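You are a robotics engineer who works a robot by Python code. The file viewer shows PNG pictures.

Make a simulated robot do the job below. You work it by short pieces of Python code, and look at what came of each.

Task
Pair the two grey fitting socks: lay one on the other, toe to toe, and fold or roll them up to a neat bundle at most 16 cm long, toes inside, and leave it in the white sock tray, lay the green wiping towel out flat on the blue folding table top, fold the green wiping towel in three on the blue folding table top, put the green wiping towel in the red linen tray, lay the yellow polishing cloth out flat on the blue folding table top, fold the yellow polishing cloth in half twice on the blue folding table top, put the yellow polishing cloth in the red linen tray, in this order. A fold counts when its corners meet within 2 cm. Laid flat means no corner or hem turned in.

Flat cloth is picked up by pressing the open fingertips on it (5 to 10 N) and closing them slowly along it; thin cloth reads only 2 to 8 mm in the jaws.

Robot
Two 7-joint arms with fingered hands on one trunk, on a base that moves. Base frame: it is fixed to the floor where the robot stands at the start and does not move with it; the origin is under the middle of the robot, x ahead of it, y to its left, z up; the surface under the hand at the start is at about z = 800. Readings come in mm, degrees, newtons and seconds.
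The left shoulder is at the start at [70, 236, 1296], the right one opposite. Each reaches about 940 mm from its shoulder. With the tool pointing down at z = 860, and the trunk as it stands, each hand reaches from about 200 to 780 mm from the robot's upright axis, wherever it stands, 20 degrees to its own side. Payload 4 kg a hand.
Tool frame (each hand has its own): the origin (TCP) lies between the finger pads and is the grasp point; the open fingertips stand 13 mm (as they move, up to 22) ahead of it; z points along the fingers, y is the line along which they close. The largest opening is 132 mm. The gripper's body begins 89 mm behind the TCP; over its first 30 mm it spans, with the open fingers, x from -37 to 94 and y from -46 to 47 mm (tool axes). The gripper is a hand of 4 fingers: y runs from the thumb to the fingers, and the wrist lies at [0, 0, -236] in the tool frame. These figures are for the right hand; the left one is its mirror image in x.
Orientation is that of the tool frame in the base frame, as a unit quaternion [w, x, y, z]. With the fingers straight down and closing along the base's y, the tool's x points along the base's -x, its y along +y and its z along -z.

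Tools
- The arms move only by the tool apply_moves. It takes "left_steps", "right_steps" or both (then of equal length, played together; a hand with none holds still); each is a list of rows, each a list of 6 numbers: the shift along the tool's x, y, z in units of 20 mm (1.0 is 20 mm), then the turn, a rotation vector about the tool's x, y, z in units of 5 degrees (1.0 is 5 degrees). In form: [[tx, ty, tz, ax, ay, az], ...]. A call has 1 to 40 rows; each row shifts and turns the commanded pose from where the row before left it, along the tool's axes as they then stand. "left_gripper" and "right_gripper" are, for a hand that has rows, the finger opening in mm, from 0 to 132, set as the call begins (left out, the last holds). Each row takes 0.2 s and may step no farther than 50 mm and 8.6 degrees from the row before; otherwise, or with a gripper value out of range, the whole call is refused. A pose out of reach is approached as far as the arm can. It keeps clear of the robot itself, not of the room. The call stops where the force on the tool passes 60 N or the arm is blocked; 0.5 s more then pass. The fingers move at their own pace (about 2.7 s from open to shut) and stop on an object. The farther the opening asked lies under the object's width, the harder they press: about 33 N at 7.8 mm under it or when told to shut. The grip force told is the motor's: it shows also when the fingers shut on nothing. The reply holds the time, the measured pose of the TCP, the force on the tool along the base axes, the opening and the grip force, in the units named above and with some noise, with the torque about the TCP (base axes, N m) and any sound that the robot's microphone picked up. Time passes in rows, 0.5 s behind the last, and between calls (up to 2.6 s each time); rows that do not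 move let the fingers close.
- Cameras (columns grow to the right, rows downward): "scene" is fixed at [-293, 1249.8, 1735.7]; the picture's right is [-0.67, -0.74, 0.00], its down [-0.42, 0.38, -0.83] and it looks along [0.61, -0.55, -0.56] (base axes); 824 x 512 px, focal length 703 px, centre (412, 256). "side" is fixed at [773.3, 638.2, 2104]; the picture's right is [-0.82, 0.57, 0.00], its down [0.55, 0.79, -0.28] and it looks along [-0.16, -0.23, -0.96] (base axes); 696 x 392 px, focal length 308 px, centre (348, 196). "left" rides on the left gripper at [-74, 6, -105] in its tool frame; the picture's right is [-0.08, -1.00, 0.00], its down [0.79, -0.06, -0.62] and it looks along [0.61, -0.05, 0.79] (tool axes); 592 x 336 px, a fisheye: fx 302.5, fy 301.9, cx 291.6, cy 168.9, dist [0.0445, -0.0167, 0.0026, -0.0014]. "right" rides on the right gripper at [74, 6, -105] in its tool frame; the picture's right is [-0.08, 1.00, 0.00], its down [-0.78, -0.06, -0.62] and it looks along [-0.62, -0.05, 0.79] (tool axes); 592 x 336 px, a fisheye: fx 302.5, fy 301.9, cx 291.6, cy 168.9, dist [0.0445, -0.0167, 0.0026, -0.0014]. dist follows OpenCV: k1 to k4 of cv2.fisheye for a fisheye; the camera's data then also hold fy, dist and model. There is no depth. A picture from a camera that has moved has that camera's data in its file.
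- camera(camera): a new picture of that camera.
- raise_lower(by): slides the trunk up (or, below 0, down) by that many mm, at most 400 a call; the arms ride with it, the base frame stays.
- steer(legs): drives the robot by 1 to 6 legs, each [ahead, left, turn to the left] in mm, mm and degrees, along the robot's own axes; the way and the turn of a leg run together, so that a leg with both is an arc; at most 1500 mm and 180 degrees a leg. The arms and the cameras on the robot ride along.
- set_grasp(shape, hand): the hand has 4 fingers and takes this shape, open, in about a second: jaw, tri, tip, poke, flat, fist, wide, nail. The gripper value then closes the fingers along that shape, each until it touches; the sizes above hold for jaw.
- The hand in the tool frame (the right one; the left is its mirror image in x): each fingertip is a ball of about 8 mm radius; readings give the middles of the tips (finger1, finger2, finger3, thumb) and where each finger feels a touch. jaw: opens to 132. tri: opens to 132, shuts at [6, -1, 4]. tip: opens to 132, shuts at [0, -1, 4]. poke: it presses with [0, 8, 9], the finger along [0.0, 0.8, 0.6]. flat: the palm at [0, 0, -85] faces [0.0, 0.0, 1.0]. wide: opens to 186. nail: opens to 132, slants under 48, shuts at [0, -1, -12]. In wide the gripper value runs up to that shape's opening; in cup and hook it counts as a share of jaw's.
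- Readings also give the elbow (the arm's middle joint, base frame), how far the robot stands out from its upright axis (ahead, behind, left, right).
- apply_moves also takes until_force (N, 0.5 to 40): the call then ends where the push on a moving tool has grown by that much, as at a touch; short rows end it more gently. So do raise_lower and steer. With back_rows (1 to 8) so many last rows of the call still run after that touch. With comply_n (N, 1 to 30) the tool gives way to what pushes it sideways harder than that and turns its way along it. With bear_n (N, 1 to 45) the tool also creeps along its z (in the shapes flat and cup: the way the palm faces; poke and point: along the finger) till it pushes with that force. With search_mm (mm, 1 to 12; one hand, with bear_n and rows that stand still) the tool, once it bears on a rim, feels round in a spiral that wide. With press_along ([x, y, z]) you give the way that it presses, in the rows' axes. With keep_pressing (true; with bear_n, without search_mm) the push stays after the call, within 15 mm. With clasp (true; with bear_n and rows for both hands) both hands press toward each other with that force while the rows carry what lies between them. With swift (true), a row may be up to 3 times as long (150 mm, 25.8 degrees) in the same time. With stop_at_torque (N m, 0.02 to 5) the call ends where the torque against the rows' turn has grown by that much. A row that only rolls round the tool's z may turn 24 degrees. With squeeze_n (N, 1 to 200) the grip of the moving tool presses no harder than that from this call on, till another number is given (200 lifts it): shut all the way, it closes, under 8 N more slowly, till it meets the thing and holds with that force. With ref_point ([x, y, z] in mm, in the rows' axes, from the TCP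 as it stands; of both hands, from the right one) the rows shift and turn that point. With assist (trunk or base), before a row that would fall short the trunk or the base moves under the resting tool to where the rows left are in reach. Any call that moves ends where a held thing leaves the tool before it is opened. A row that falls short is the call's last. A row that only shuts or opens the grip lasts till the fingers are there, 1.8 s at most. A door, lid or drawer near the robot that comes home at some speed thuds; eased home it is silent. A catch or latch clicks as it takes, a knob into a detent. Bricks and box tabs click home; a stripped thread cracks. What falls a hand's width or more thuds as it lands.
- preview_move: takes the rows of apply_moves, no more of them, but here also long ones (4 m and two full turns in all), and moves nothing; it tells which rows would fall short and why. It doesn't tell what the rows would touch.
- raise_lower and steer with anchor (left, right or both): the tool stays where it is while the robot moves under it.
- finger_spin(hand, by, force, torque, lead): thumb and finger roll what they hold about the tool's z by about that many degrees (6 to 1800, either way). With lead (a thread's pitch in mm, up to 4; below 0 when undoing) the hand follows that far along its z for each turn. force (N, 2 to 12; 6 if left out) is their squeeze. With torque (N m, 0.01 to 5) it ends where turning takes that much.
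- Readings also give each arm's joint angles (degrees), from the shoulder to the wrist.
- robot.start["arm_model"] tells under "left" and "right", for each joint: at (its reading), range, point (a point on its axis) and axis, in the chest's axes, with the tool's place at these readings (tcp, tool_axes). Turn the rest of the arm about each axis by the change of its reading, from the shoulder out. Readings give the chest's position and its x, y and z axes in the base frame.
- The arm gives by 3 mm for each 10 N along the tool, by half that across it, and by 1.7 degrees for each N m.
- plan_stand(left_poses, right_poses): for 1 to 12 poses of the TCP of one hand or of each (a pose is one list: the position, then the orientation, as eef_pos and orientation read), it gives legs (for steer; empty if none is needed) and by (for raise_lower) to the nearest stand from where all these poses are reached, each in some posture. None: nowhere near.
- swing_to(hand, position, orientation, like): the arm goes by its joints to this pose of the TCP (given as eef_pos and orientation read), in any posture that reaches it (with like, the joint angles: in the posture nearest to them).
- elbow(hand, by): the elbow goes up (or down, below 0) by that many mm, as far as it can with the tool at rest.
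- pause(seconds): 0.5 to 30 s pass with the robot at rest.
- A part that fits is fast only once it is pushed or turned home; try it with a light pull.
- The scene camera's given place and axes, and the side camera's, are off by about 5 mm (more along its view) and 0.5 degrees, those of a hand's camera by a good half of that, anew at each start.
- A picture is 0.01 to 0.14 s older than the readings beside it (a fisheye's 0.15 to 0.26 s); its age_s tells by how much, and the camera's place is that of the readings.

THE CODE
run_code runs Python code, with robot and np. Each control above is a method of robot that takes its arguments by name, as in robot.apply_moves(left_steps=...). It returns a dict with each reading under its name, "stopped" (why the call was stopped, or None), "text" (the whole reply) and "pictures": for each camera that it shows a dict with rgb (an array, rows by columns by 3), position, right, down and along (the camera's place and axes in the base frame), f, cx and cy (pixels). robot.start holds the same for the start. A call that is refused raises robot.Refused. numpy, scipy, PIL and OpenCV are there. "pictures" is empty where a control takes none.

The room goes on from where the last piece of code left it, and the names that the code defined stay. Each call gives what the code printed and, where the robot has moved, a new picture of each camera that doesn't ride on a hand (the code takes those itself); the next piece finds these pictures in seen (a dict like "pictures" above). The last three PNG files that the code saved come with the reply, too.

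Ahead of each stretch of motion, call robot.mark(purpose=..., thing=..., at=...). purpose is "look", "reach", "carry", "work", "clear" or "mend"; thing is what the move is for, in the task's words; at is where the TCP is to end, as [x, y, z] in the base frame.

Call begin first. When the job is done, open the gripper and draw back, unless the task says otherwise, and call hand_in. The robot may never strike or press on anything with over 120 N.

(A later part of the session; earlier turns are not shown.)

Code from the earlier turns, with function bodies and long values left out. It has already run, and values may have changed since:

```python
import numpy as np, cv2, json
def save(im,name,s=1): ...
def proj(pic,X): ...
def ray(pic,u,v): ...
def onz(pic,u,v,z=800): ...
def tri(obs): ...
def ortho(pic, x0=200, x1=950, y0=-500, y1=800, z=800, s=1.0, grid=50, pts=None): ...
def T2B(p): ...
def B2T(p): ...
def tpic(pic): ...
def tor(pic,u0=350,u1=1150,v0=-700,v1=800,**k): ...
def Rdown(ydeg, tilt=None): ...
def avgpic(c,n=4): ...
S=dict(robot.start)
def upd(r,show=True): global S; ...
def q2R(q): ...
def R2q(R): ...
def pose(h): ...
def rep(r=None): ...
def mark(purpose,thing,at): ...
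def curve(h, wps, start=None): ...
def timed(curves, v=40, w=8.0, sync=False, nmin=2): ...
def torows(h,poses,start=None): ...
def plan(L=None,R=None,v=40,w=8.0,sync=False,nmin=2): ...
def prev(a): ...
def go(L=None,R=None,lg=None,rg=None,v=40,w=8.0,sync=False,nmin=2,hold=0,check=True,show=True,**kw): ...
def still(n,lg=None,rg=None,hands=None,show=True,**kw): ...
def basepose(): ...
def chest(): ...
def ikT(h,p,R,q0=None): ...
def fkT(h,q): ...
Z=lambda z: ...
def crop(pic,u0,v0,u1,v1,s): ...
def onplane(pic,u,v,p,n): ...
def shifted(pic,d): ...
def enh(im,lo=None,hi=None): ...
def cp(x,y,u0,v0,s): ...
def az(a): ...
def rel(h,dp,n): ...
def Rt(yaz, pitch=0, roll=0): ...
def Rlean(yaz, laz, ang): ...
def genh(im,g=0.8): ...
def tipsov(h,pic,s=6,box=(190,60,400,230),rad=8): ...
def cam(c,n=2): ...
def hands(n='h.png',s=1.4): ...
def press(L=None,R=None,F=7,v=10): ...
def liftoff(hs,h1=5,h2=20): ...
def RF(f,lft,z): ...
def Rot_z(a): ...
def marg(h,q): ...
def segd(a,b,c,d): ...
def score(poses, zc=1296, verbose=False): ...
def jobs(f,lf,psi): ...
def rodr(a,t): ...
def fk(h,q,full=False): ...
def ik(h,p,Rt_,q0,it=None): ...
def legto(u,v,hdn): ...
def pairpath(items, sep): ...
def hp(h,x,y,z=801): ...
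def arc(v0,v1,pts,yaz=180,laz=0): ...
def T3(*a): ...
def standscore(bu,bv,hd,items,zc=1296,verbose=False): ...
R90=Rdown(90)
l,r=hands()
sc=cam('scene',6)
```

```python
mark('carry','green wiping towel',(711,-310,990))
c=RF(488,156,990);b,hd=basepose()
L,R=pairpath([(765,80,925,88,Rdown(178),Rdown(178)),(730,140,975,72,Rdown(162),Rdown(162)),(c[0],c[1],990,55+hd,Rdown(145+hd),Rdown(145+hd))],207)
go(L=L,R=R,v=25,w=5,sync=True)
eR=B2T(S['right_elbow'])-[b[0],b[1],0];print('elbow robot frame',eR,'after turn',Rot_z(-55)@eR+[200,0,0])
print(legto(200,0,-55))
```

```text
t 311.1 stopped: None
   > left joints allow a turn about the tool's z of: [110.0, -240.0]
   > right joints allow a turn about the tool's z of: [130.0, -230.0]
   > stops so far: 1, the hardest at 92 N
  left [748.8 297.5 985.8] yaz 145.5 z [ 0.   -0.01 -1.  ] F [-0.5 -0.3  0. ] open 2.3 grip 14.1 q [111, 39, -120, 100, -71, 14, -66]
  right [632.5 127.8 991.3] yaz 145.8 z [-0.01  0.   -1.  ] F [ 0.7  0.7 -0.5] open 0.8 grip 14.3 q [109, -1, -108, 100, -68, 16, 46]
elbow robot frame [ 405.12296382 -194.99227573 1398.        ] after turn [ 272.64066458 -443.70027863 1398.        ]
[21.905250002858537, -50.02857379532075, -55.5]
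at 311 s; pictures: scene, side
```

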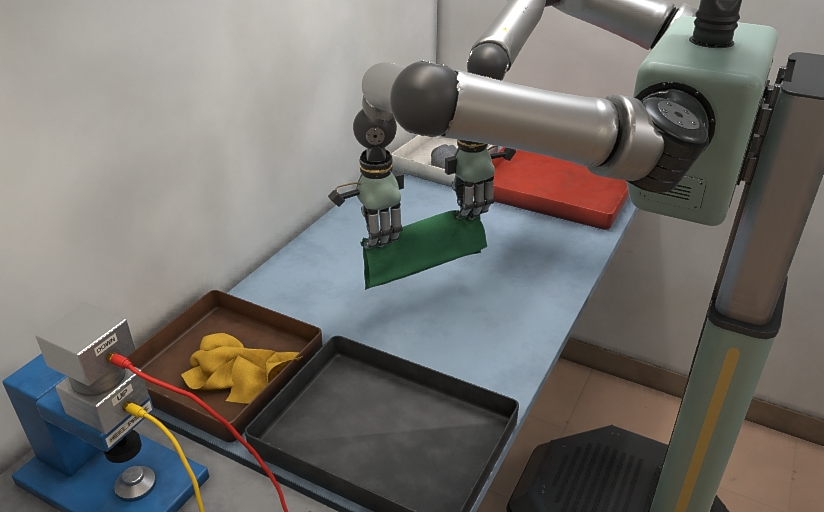

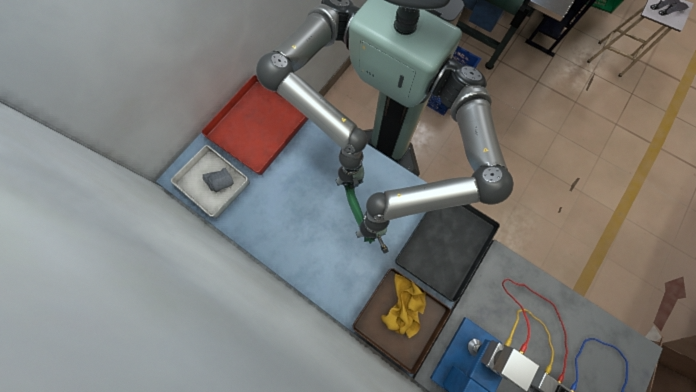

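```python
upd(robot.steer(legs=[legto(200,0,-55)]));print(basepose())
l,r=hands()
sd=cam('side',8);sc=cam('scene',4)
save(genh(tor(sd,350,900,-680,-100,s=1.6,z=853),0.8),'a.png')
save(crop(sc,400,60,660,260,4),'b.png')
```

```text
t 315.0 stopped: None
   > stops so far: 1, the hardest at 92 N
  left [ 714.3 -305.3  986.4] yaz 90.3 z [-0.01 -0.01 -1.  ] F [-0.2  0.1  0.4] open 1.7 grip 13.9 q [111, 39, -120, 100, -71, 13, -66]
  right [ 507.6 -307.9  991.9] yaz 90.3 z [ 0.  0. -1.] F [ 0.6 -0.1 -0.2] open 0.5 grip 13.9 q [109, -1, -108, 101, -68, 15, 47]
(array([198.8,   0.5]), -54.7)
at 316 s; pictures: scene, side, h.png, a.png, b.png
```

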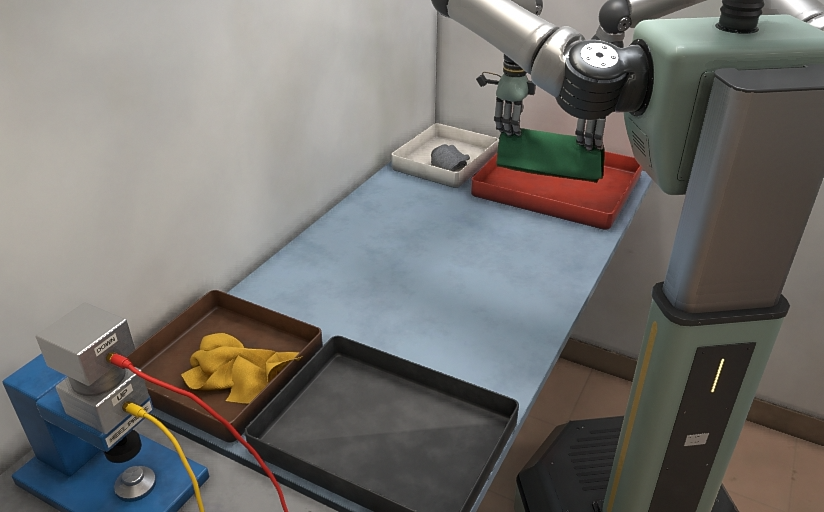

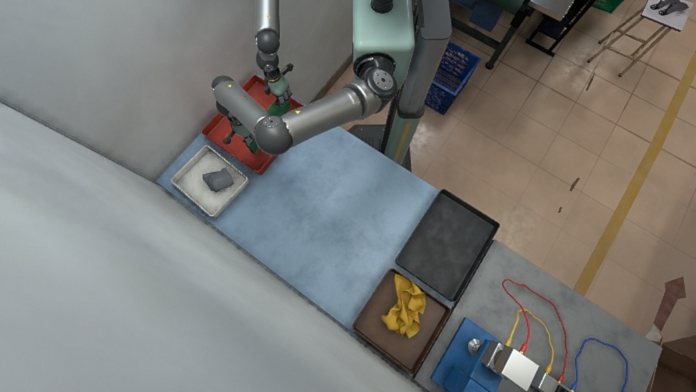

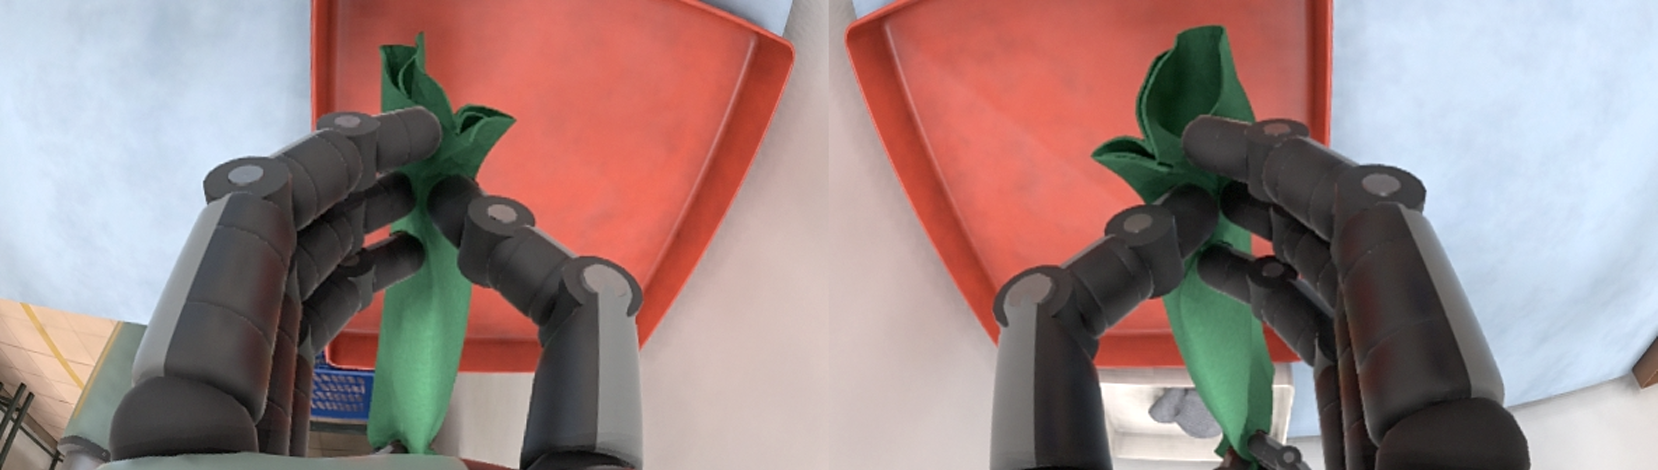

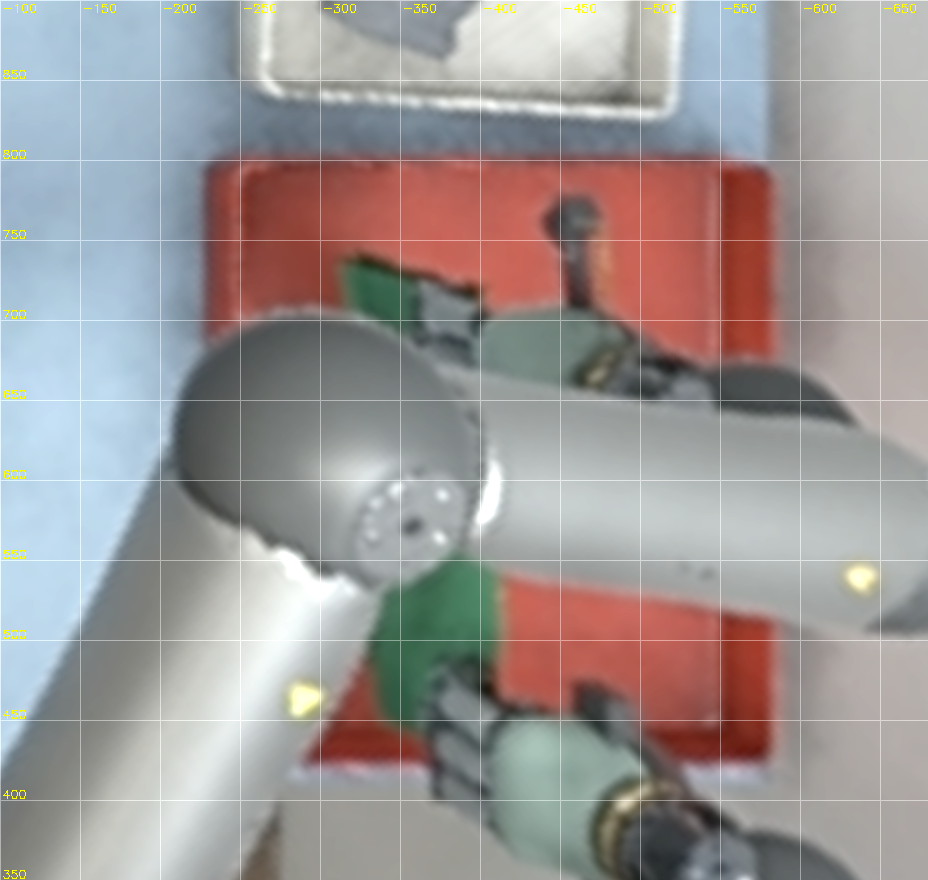

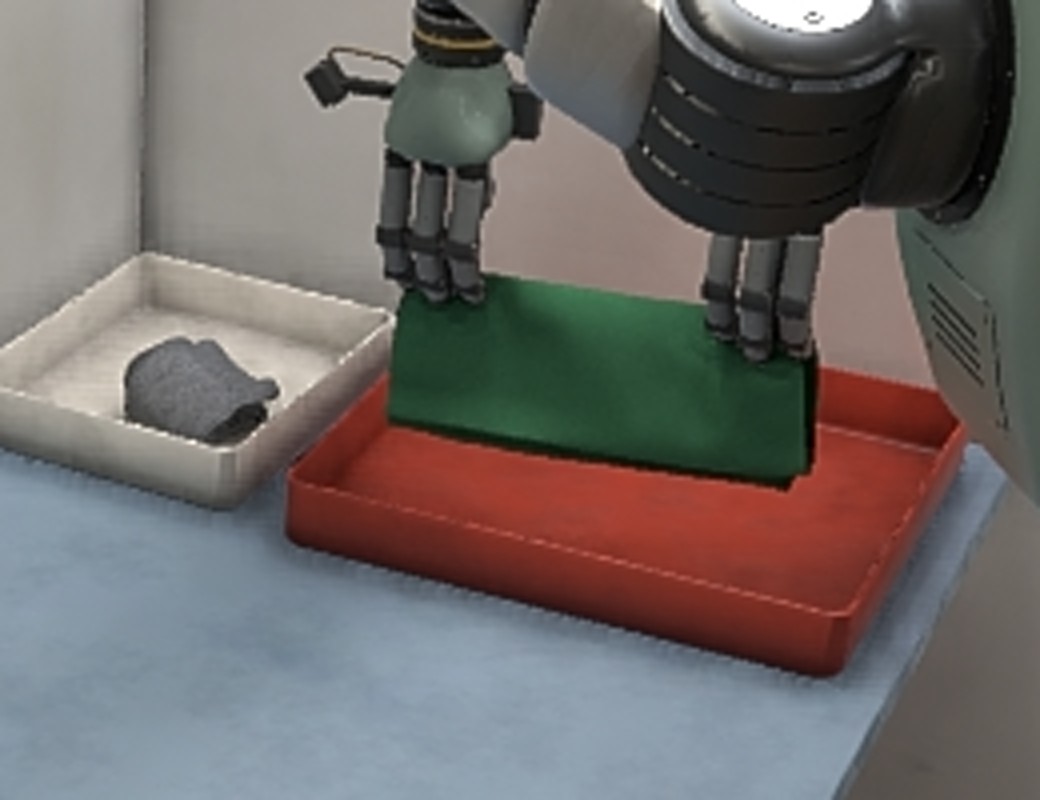

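```python
print('L rim',hp('l',316,20,853),hp('l',316,100,853),'floor edge',hp('l',336,30,804),'far rim',hp('l',793,55,853),'near-u rim',hp('l',480,370,853))
print('R rim',hp('r',1329,20,853),hp('r',1328,130,853),'floor edge',hp('r',1310,30,804),'far rim',hp('r',847,38,853),'far-u rim',hp('r',1150,367,853))
def hpix(h,x,y): return ((l,x/1.4-.14,y/1.4-.14) if h=='l' else (r,x/1.4-592-.14,y/1.4-.14))
print('L crest',T3(hpix('l',381,45),(sc,*cp(388,420,400,60,4))))
print('R crest',T3(hpix('r',1223,27),(sc,*cp(790,490,400,60,4))),'R bottom',T3(hpix('r',1178,33),(sc,*cp(812,472,400,60,4))))
```

```text
L rim [ 745.22840964 -253.84910324  853.        ] [ 696.55018917 -253.71058396  853.        ] floor edge [ 730.14425327 -258.24269208  804.        ] far rim [ 785.57414371 -580.36533758  853.        ] near-u rim [ 428.31632277 -406.1408729   853.        ]
R rim [ 477.50421052 -254.52384384  853.        ] [ 547.1072286  -253.61175525  853.        ] floor edge [ 492.62464085 -257.72214716  804.        ] far rim [ 427.86432434 -582.49679237  853.        ] far-u rim [ 792.2924285  -417.98795099  853.        ]
L crest [ 737.8 -293.3  887.7]
R crest [ 472.1 -312.6  893.9] R bottom [ 468.4 -333.5  899. ]
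at 316 s; pictures: none, as the robot has not moved
```

```python
mark('carry','green wiping towel',(712,-360,823))
pv=[(-283,940),(-280,916),(-288,900),(-322,866),(-352,838),(-360,826)]
go(L=[((712,v-3,z),R90) for v,z in pv],R=[((506,v+2 if z>850 else v-1,z),R90) for v,z in pv],v=11,sync=True)
l,r=hands()
sc=cam('scene',4);save(crop(sc,440,90,660,240,5),'b.png')
```

```text
t 320.4 stopped: None
   > left joints allow a turn about the tool's z of: [110.0, -260.0]
   > right joints allow a turn about the tool's z of: [150.0, -220.0]
   > stops so far: 1, the hardest at 92 N
  left [ 712.2 -362.2  826.1] yaz 90.4 z [ 0. -0. -1.] F [-0.4 -0.2  1.2] open 1.0 grip 13.7 q [91, 25, -123, 77, -58, 8, -72]
  right [ 508.1 -359.5  828.4] yaz 90.4 z [ 0.01 -0.   -1.  ] F [-0.1  1.2  7.3] open 0.1 grip 14.6 q [93, -2, -123, 86, -57, 4, 34]
at 320 s; pictures: scene, side, h.png, b.png
```

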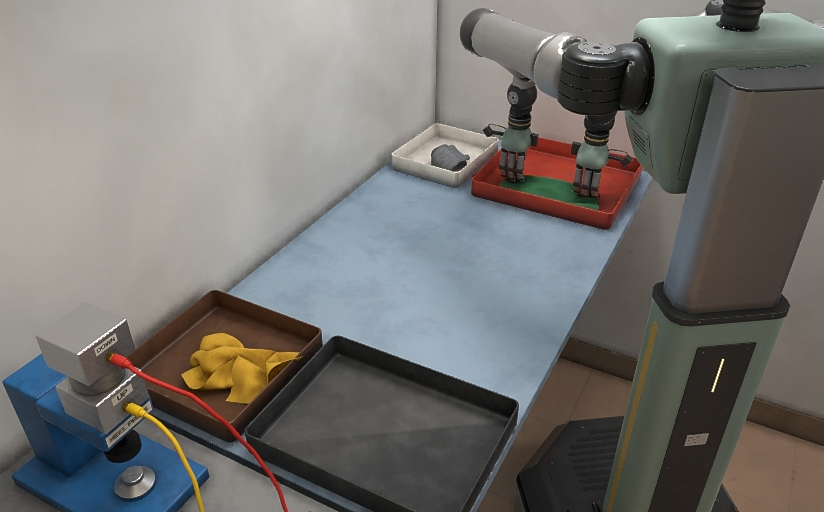

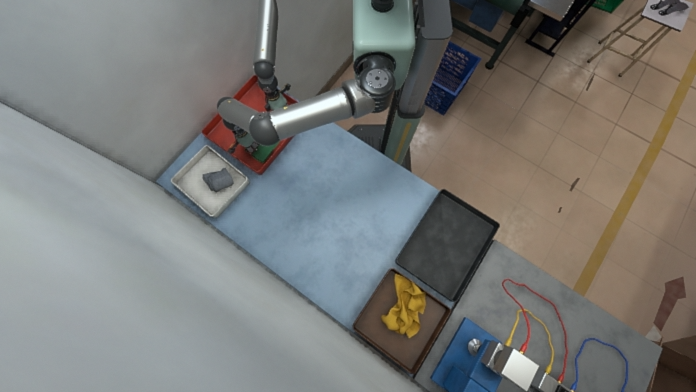

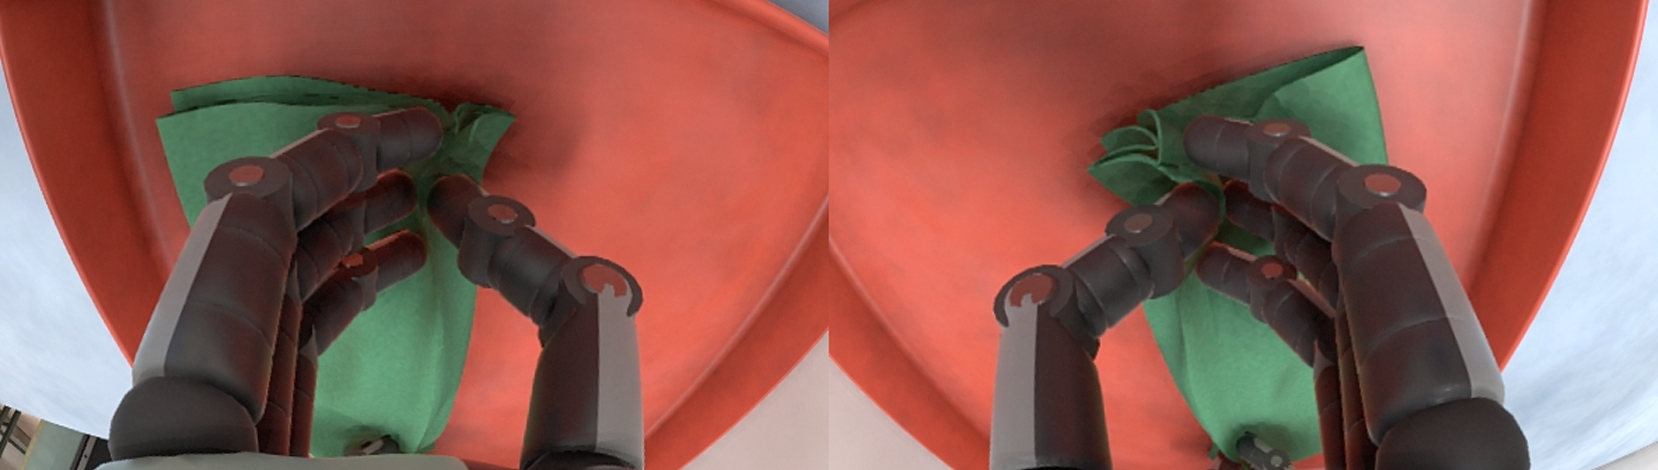

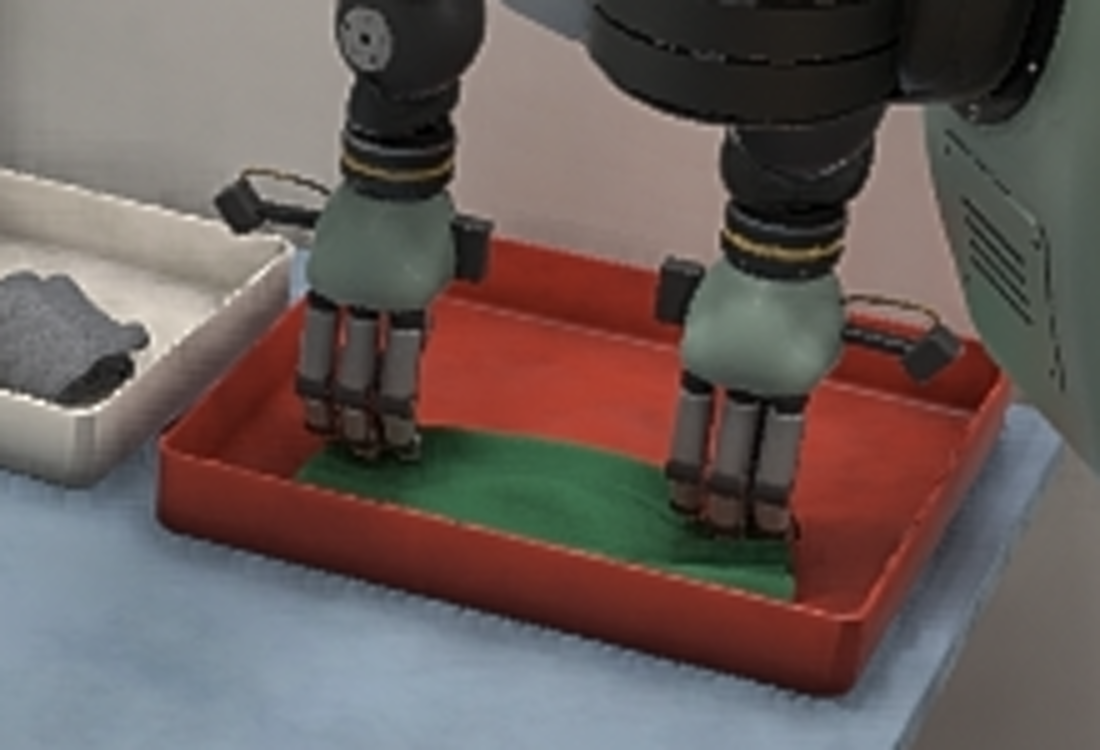

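```python
l=cam('left',4);r=cam('right',6)
save(genh(crop(r,170,15,420,175,6),0.6),'a.png')
print('R crest',hp('r',1363,47,810),'L crest',hp('l',157,118,815),'L bottom',hp('l',171,91,805))
```

```text
R crest [ 465.69450274 -318.50314225  810.        ] L crest [ 733.81299705 -280.14388899  815.        ] L bottom [ 739.6013387  -281.38578464  805.        ]
at 320 s; pictures: a.png
```

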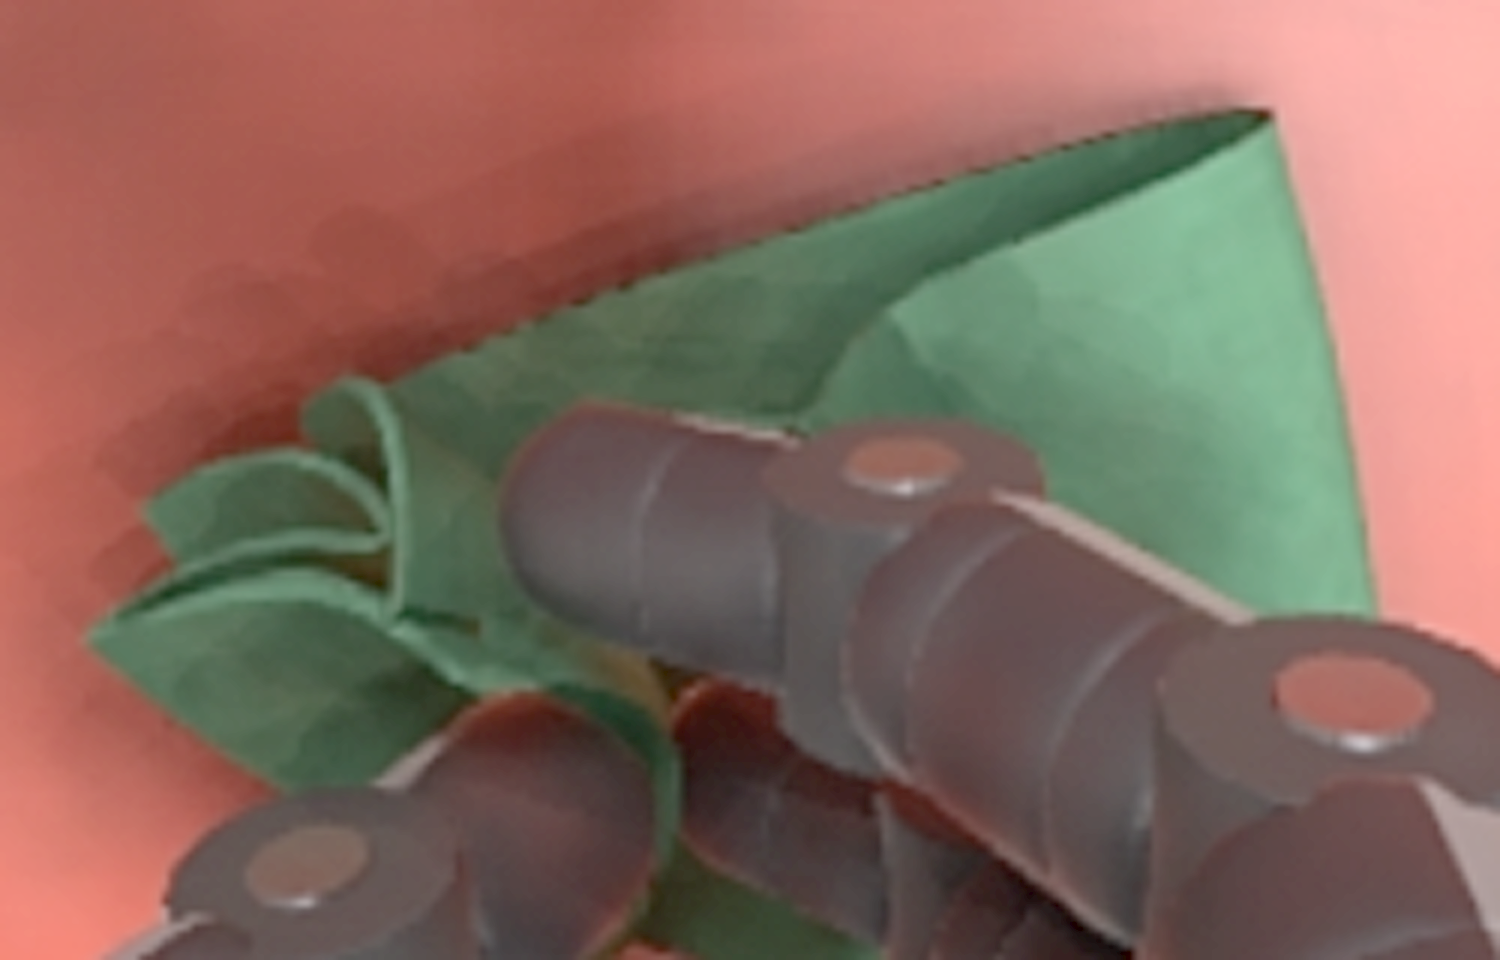

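```python
go(L=[((713,-368,834),R90),((713,-384,830),R90)],R=[((504,-367,842),R90),((504,-386,836),R90)],v=7,sync=True)
l,r=hands()
sc=cam('scene',4);save(crop(sc,440,90,660,240,5),'b.png')
print(S['left_fingertips'],S['right_fingertips'])
```

```text
t 322.2 stopped: None
   > left joints allow a turn about the tool's z of: [110.0, -260.0]
   > right joints allow a turn about the tool's z of: [150.0, -220.0]
   > stops so far: 1, the hardest at 92 N
  left [ 711.5 -384.2  830.9] yaz 89.9 z [ 0.  0. -1.] F [-2.2 -1.3  0.7] open 1.0 grip 13.8 q [91, 22, -123, 72, -59, 10, -73]
  right [ 503.2 -388.7  833.6] yaz 89.9 z [-0.01  0.01 -1.  ] F [2.  0.6 1.8] open 0.0 grip 14.5 q [94, 0, -123, 85, -57, 6, 32]
[[-23.0, -1.1, 3.2], [-0.3, 4.1, 5.7], [23.1, -1.1, 3.6], [-0.2, -14.8, 3.6]] [[22.7, -3.8, 1.3], [0.3, 5.4, 7.0], [-21.8, -5.6, 2.6], [-0.2, -11.5, 1.3]]
at 322 s; pictures: scene, side, h.png, b.png
```

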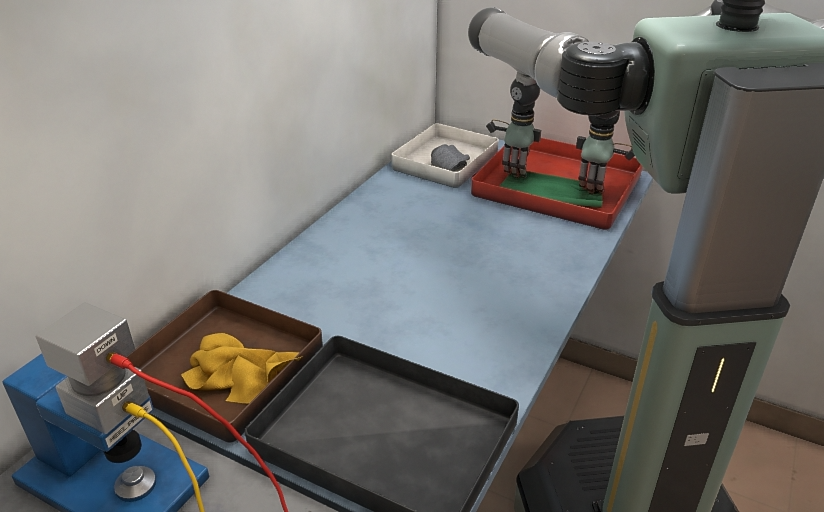

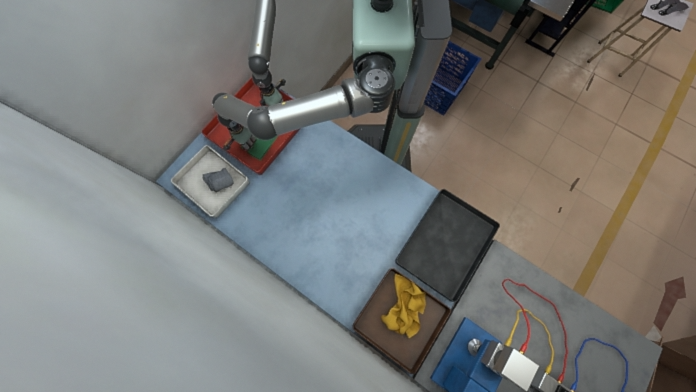

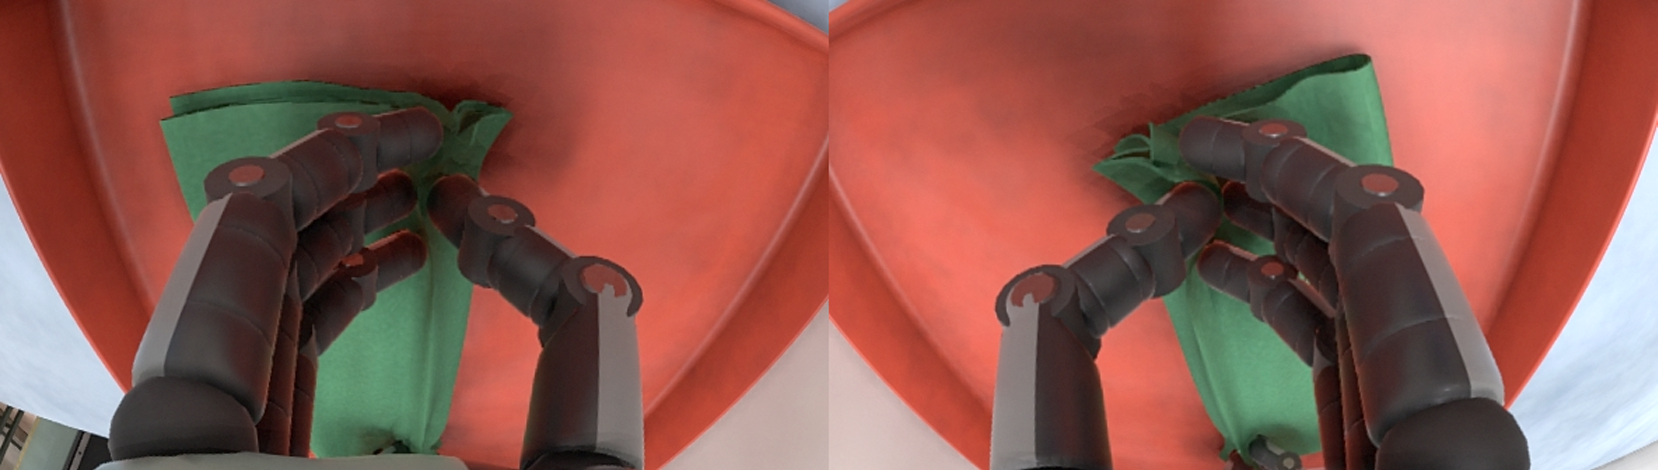

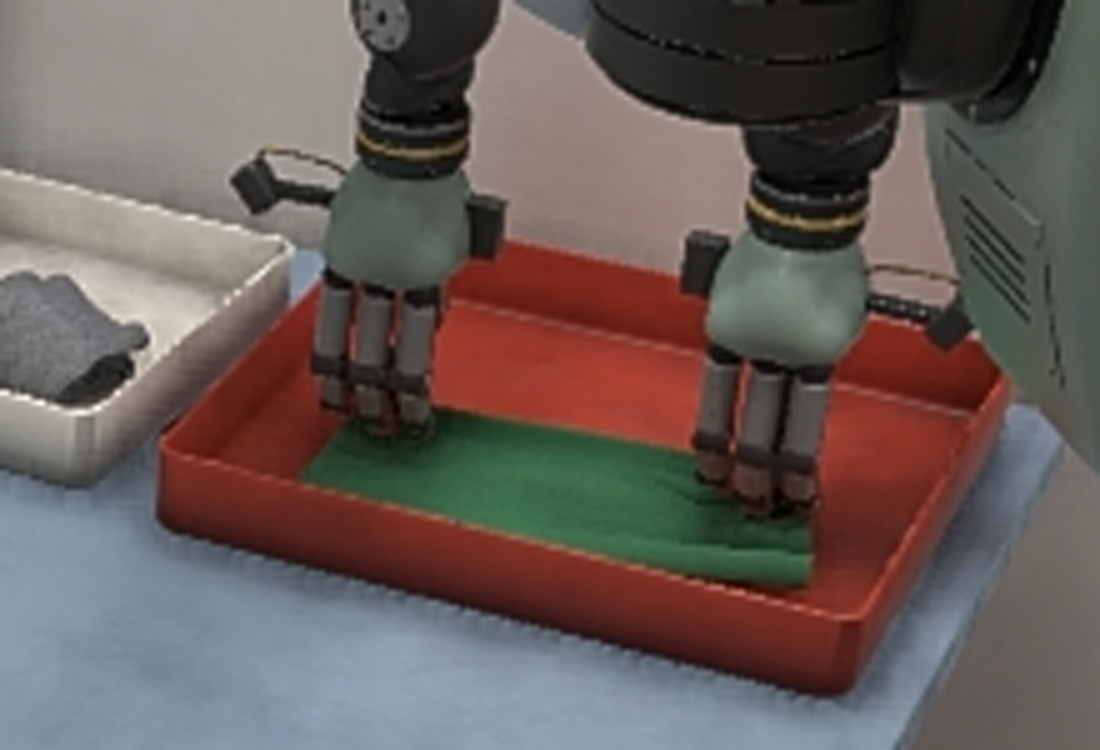

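```python
mark('mend','green wiping towel',(506,-310,935))
RL2=Rt(90,8);RR2=Rt(74,22)
go(L=[((711,-355,865),R90),((711,-315,915),RL2),((711,-305,935),RL2)],R=[((505,-360,872),Rt(86,5)),((506,-322,922),RR2),((506,-310,938),RR2)],v=12,w=5,sync=True,hold=2)
l,r=hands()
sc=cam('scene',4);save(crop(sc,440,90,660,240,5),'b.png')
```

```text
t 325.3 stopped: None
   > left_mean force: [-1.6, -0.54, 0.04]
   > right_mean force: [1.1, 0.97, 0.13]
   > left joints allow a turn about the tool's z of: [110.0, -240.0]
   > right joints allow a turn about the tool's z of: [130.0, -240.0]
   > stops so far: 1, the hardest at 92 N
  left [ 710.8 -307.2  934.8] yaz 89.7 z [ 0.    0.14 -0.99] F [-2.  -0.8 -0.1] open 0.9 grip 14.1 q [104, 30, -122, 89, -73, 15, -69]
  right [ 504.7 -307.9  937.4] yaz 74.1 z [ 0.11  0.35 -0.93] F [1.5 0.2 0.3] open 0.0 grip 14.3 q [95, 13, -108, 99, -56, 17, 49]
at 327 s; pictures: scene, side, h.png, b.png
```

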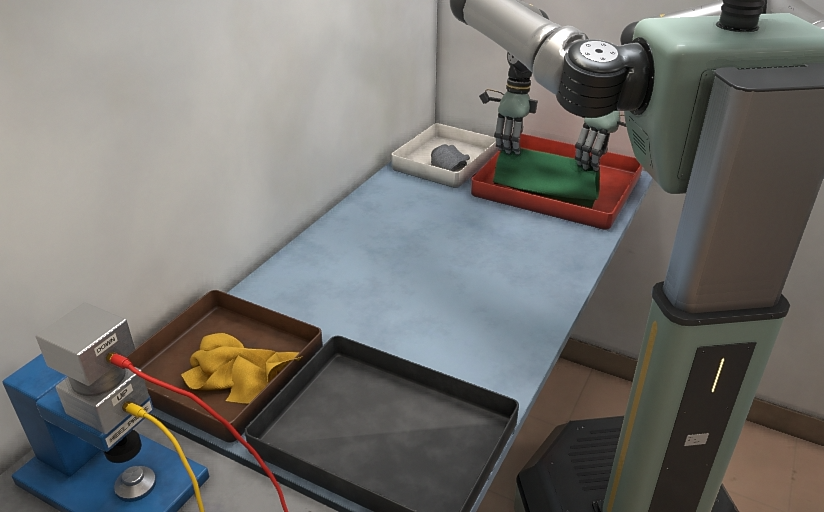

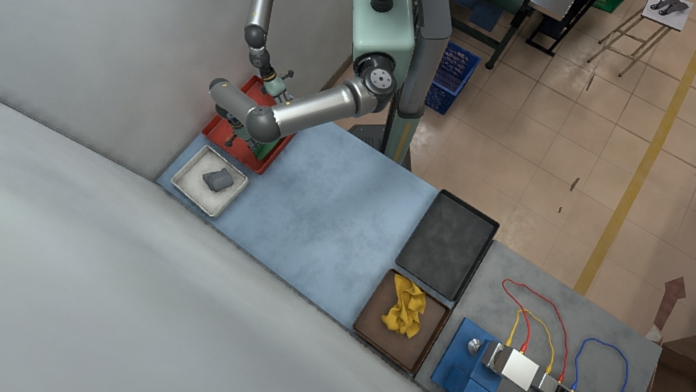

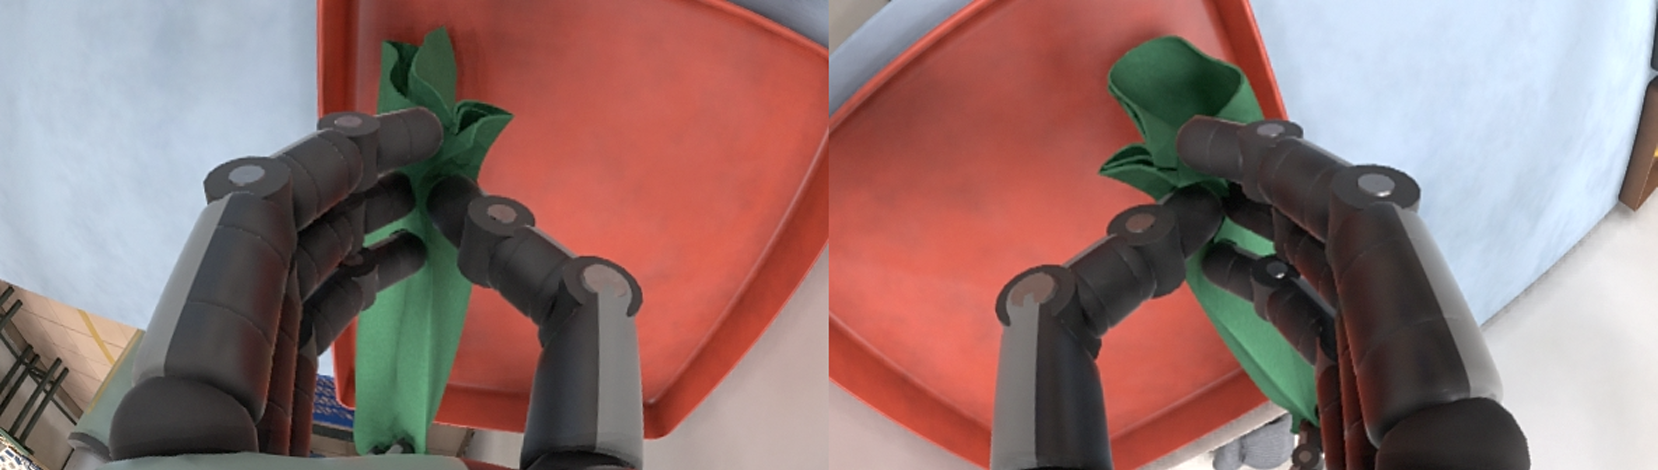

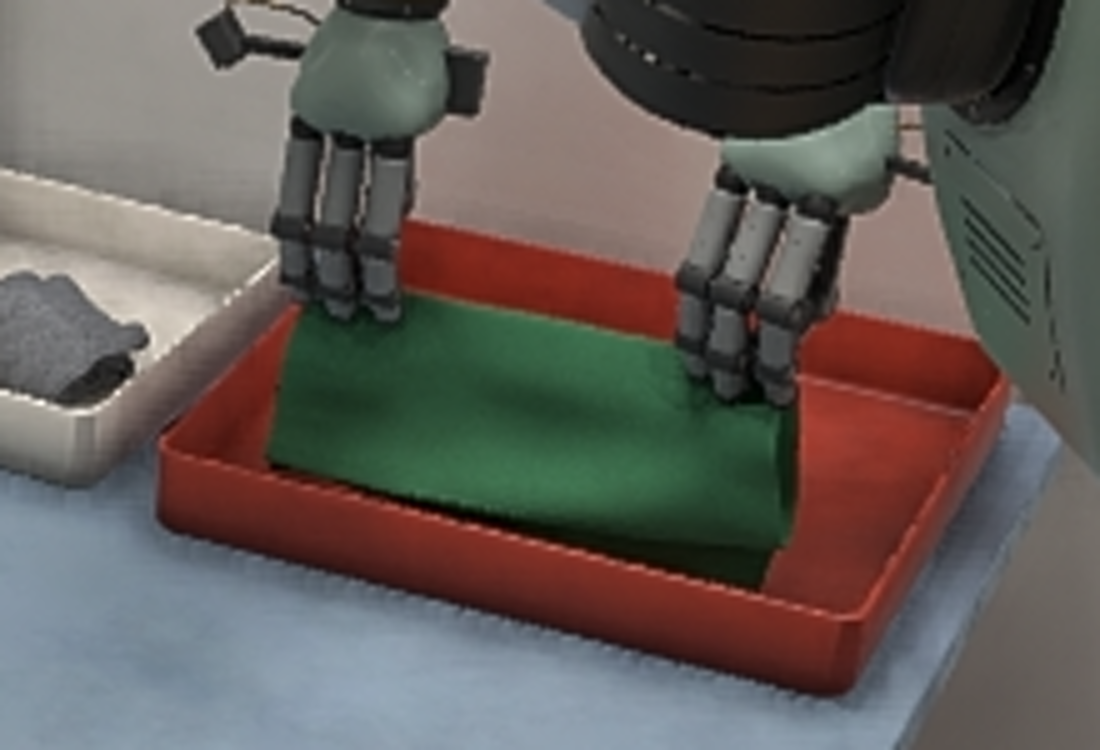

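```python
r=cam('right',10);l=cam('left',8);sc=cam('scene',10);sd=cam('side',8)
save(genh(crop(r,180,15,340,160,7),0.55),'a.png')
save(genh(crop(sc,555,150,625,220,14),0.55),'b.png')
save(genh(np.hstack([crop(l,240,10,380,130,6),crop(l,220,216,360,336,6)]),0.55),'c.png')
print(S['right_fingertips'])
```

```text
[[22.9, -5.3, 1.7], [0.3, 5.4, 7.0], [-24.0, -4.0, 3.3], [-0.2, -11.5, 1.3]]
at 327 s; pictures: a.png, b.png, c.png
```

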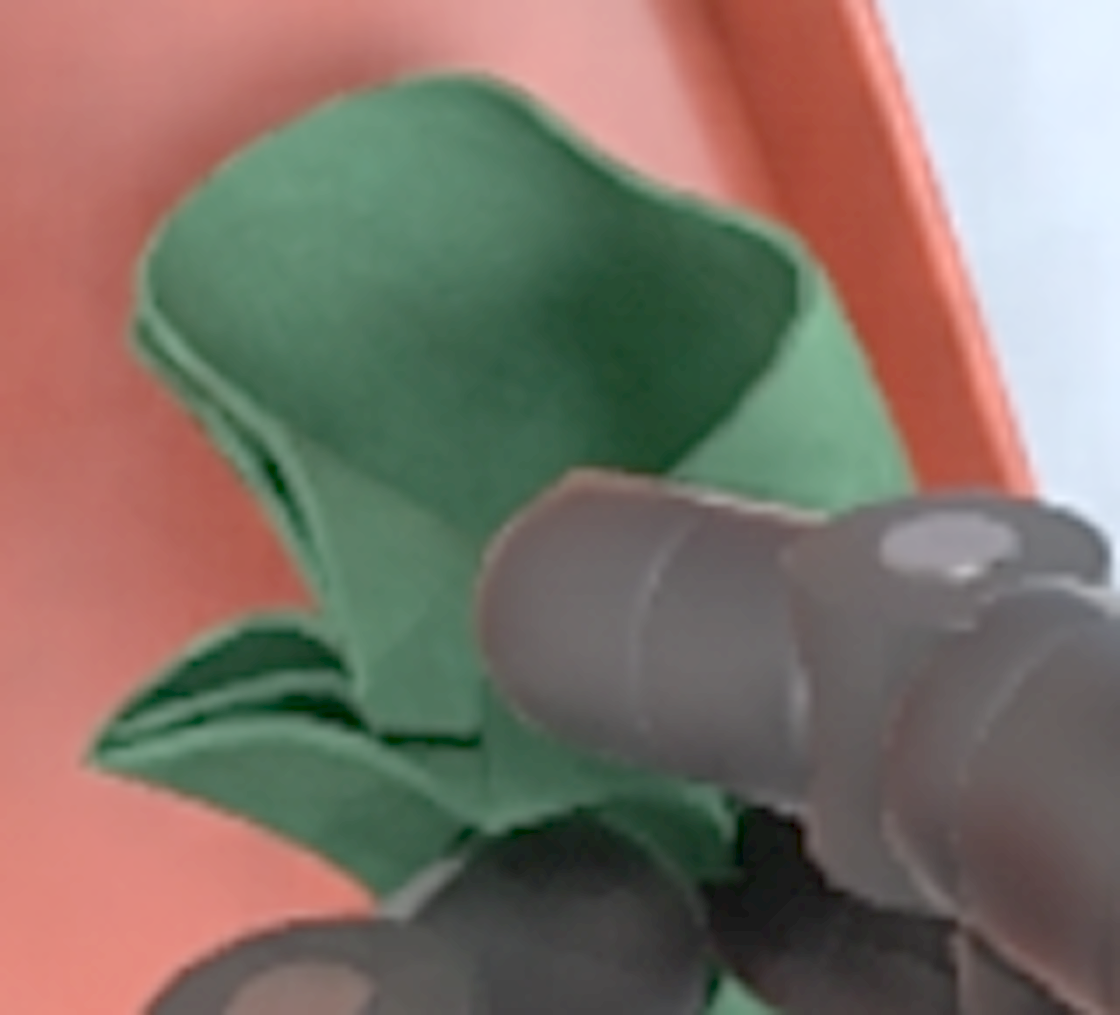

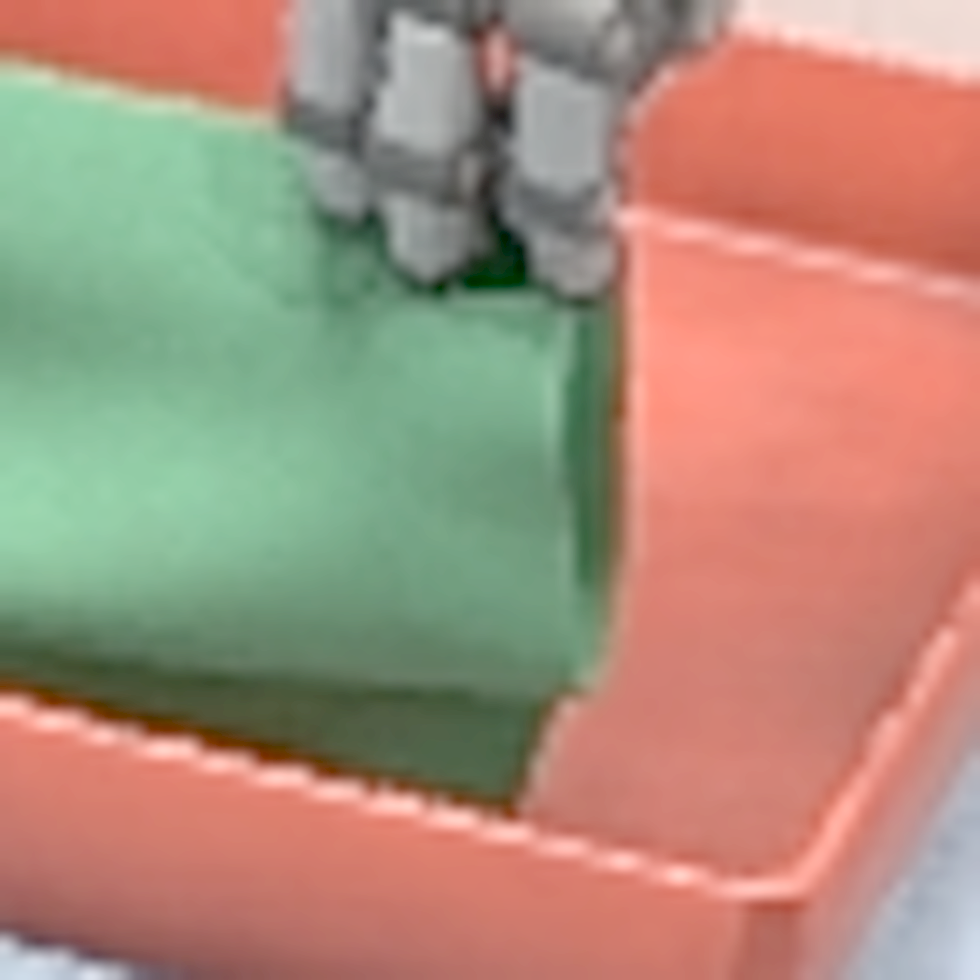

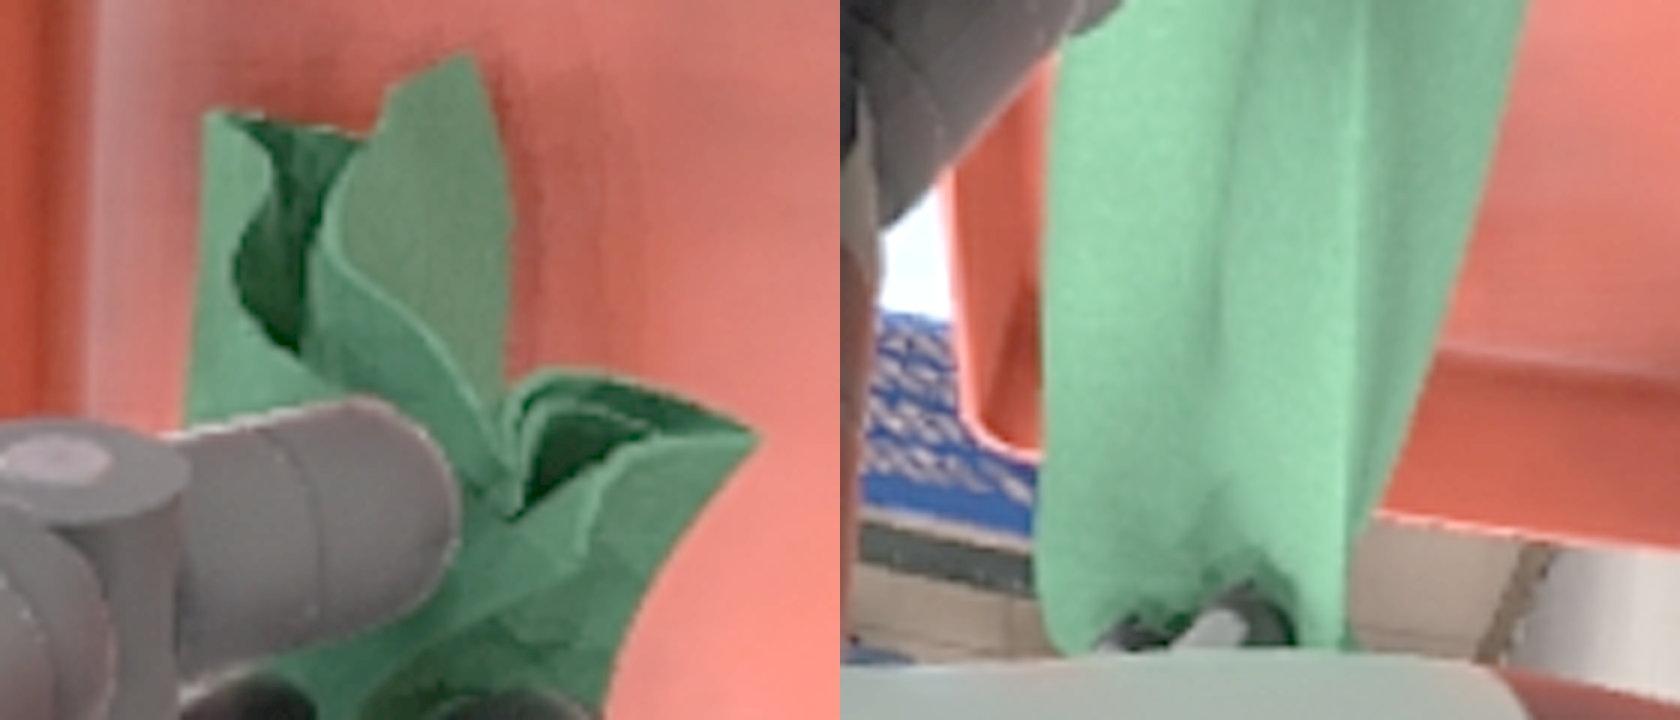

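```python
mark('mend','green wiping towel',(507,-330,862))
RL2=Rt(90,14);RR2=Rt(84,18)
pv=[(-290,968),(-250,978),(-212,960),(-205,922),(-235,905),(-275,895),(-305,878),(-322,864)]
go(L=[((710,v,z),RL2) for v,z in pv[:4]],R=[((507,v,z),RR2) for v,z in pv[:4]],v=16,w=5,sync=True,lg=0,rg=0,squeeze_n=10,show=False)
go(L=[((710,v,z),RL2) for v,z in pv[4:]],R=[((507,v,z),RR2) for v,z in pv[4:]],v=9,w=5,sync=True,until_force=8)
l,r=hands()
sc=cam('scene',4);save(crop(sc,440,90,660,240,5),'b.png')
```

```text
t 336.6 stopped: None
   > left joints allow a turn about the tool's z of: [110.0, -250.0]
   > right joints allow a turn about the tool's z of: [150.0, -230.0]
   > stops so far: 1, the hardest at 92 N
  left [ 709.1 -323.9  865.4] yaz 90.1 z [ 0.    0.24 -0.97] F [-0.1 -0.4  0. ] open 0.3 grip 9.5 q [97, 19, -129, 74, -70, 21, -72]
  right [ 506.7 -320.5  865.2] yaz 84.1 z [ 0.03  0.31 -0.95] F [ 0.6 -0.4 -0.6] open 0.0 grip 10.0 q [92, 6, -116, 89, -53, 17, 36]
at 337 s; pictures: scene, side, h.png, b.png
```

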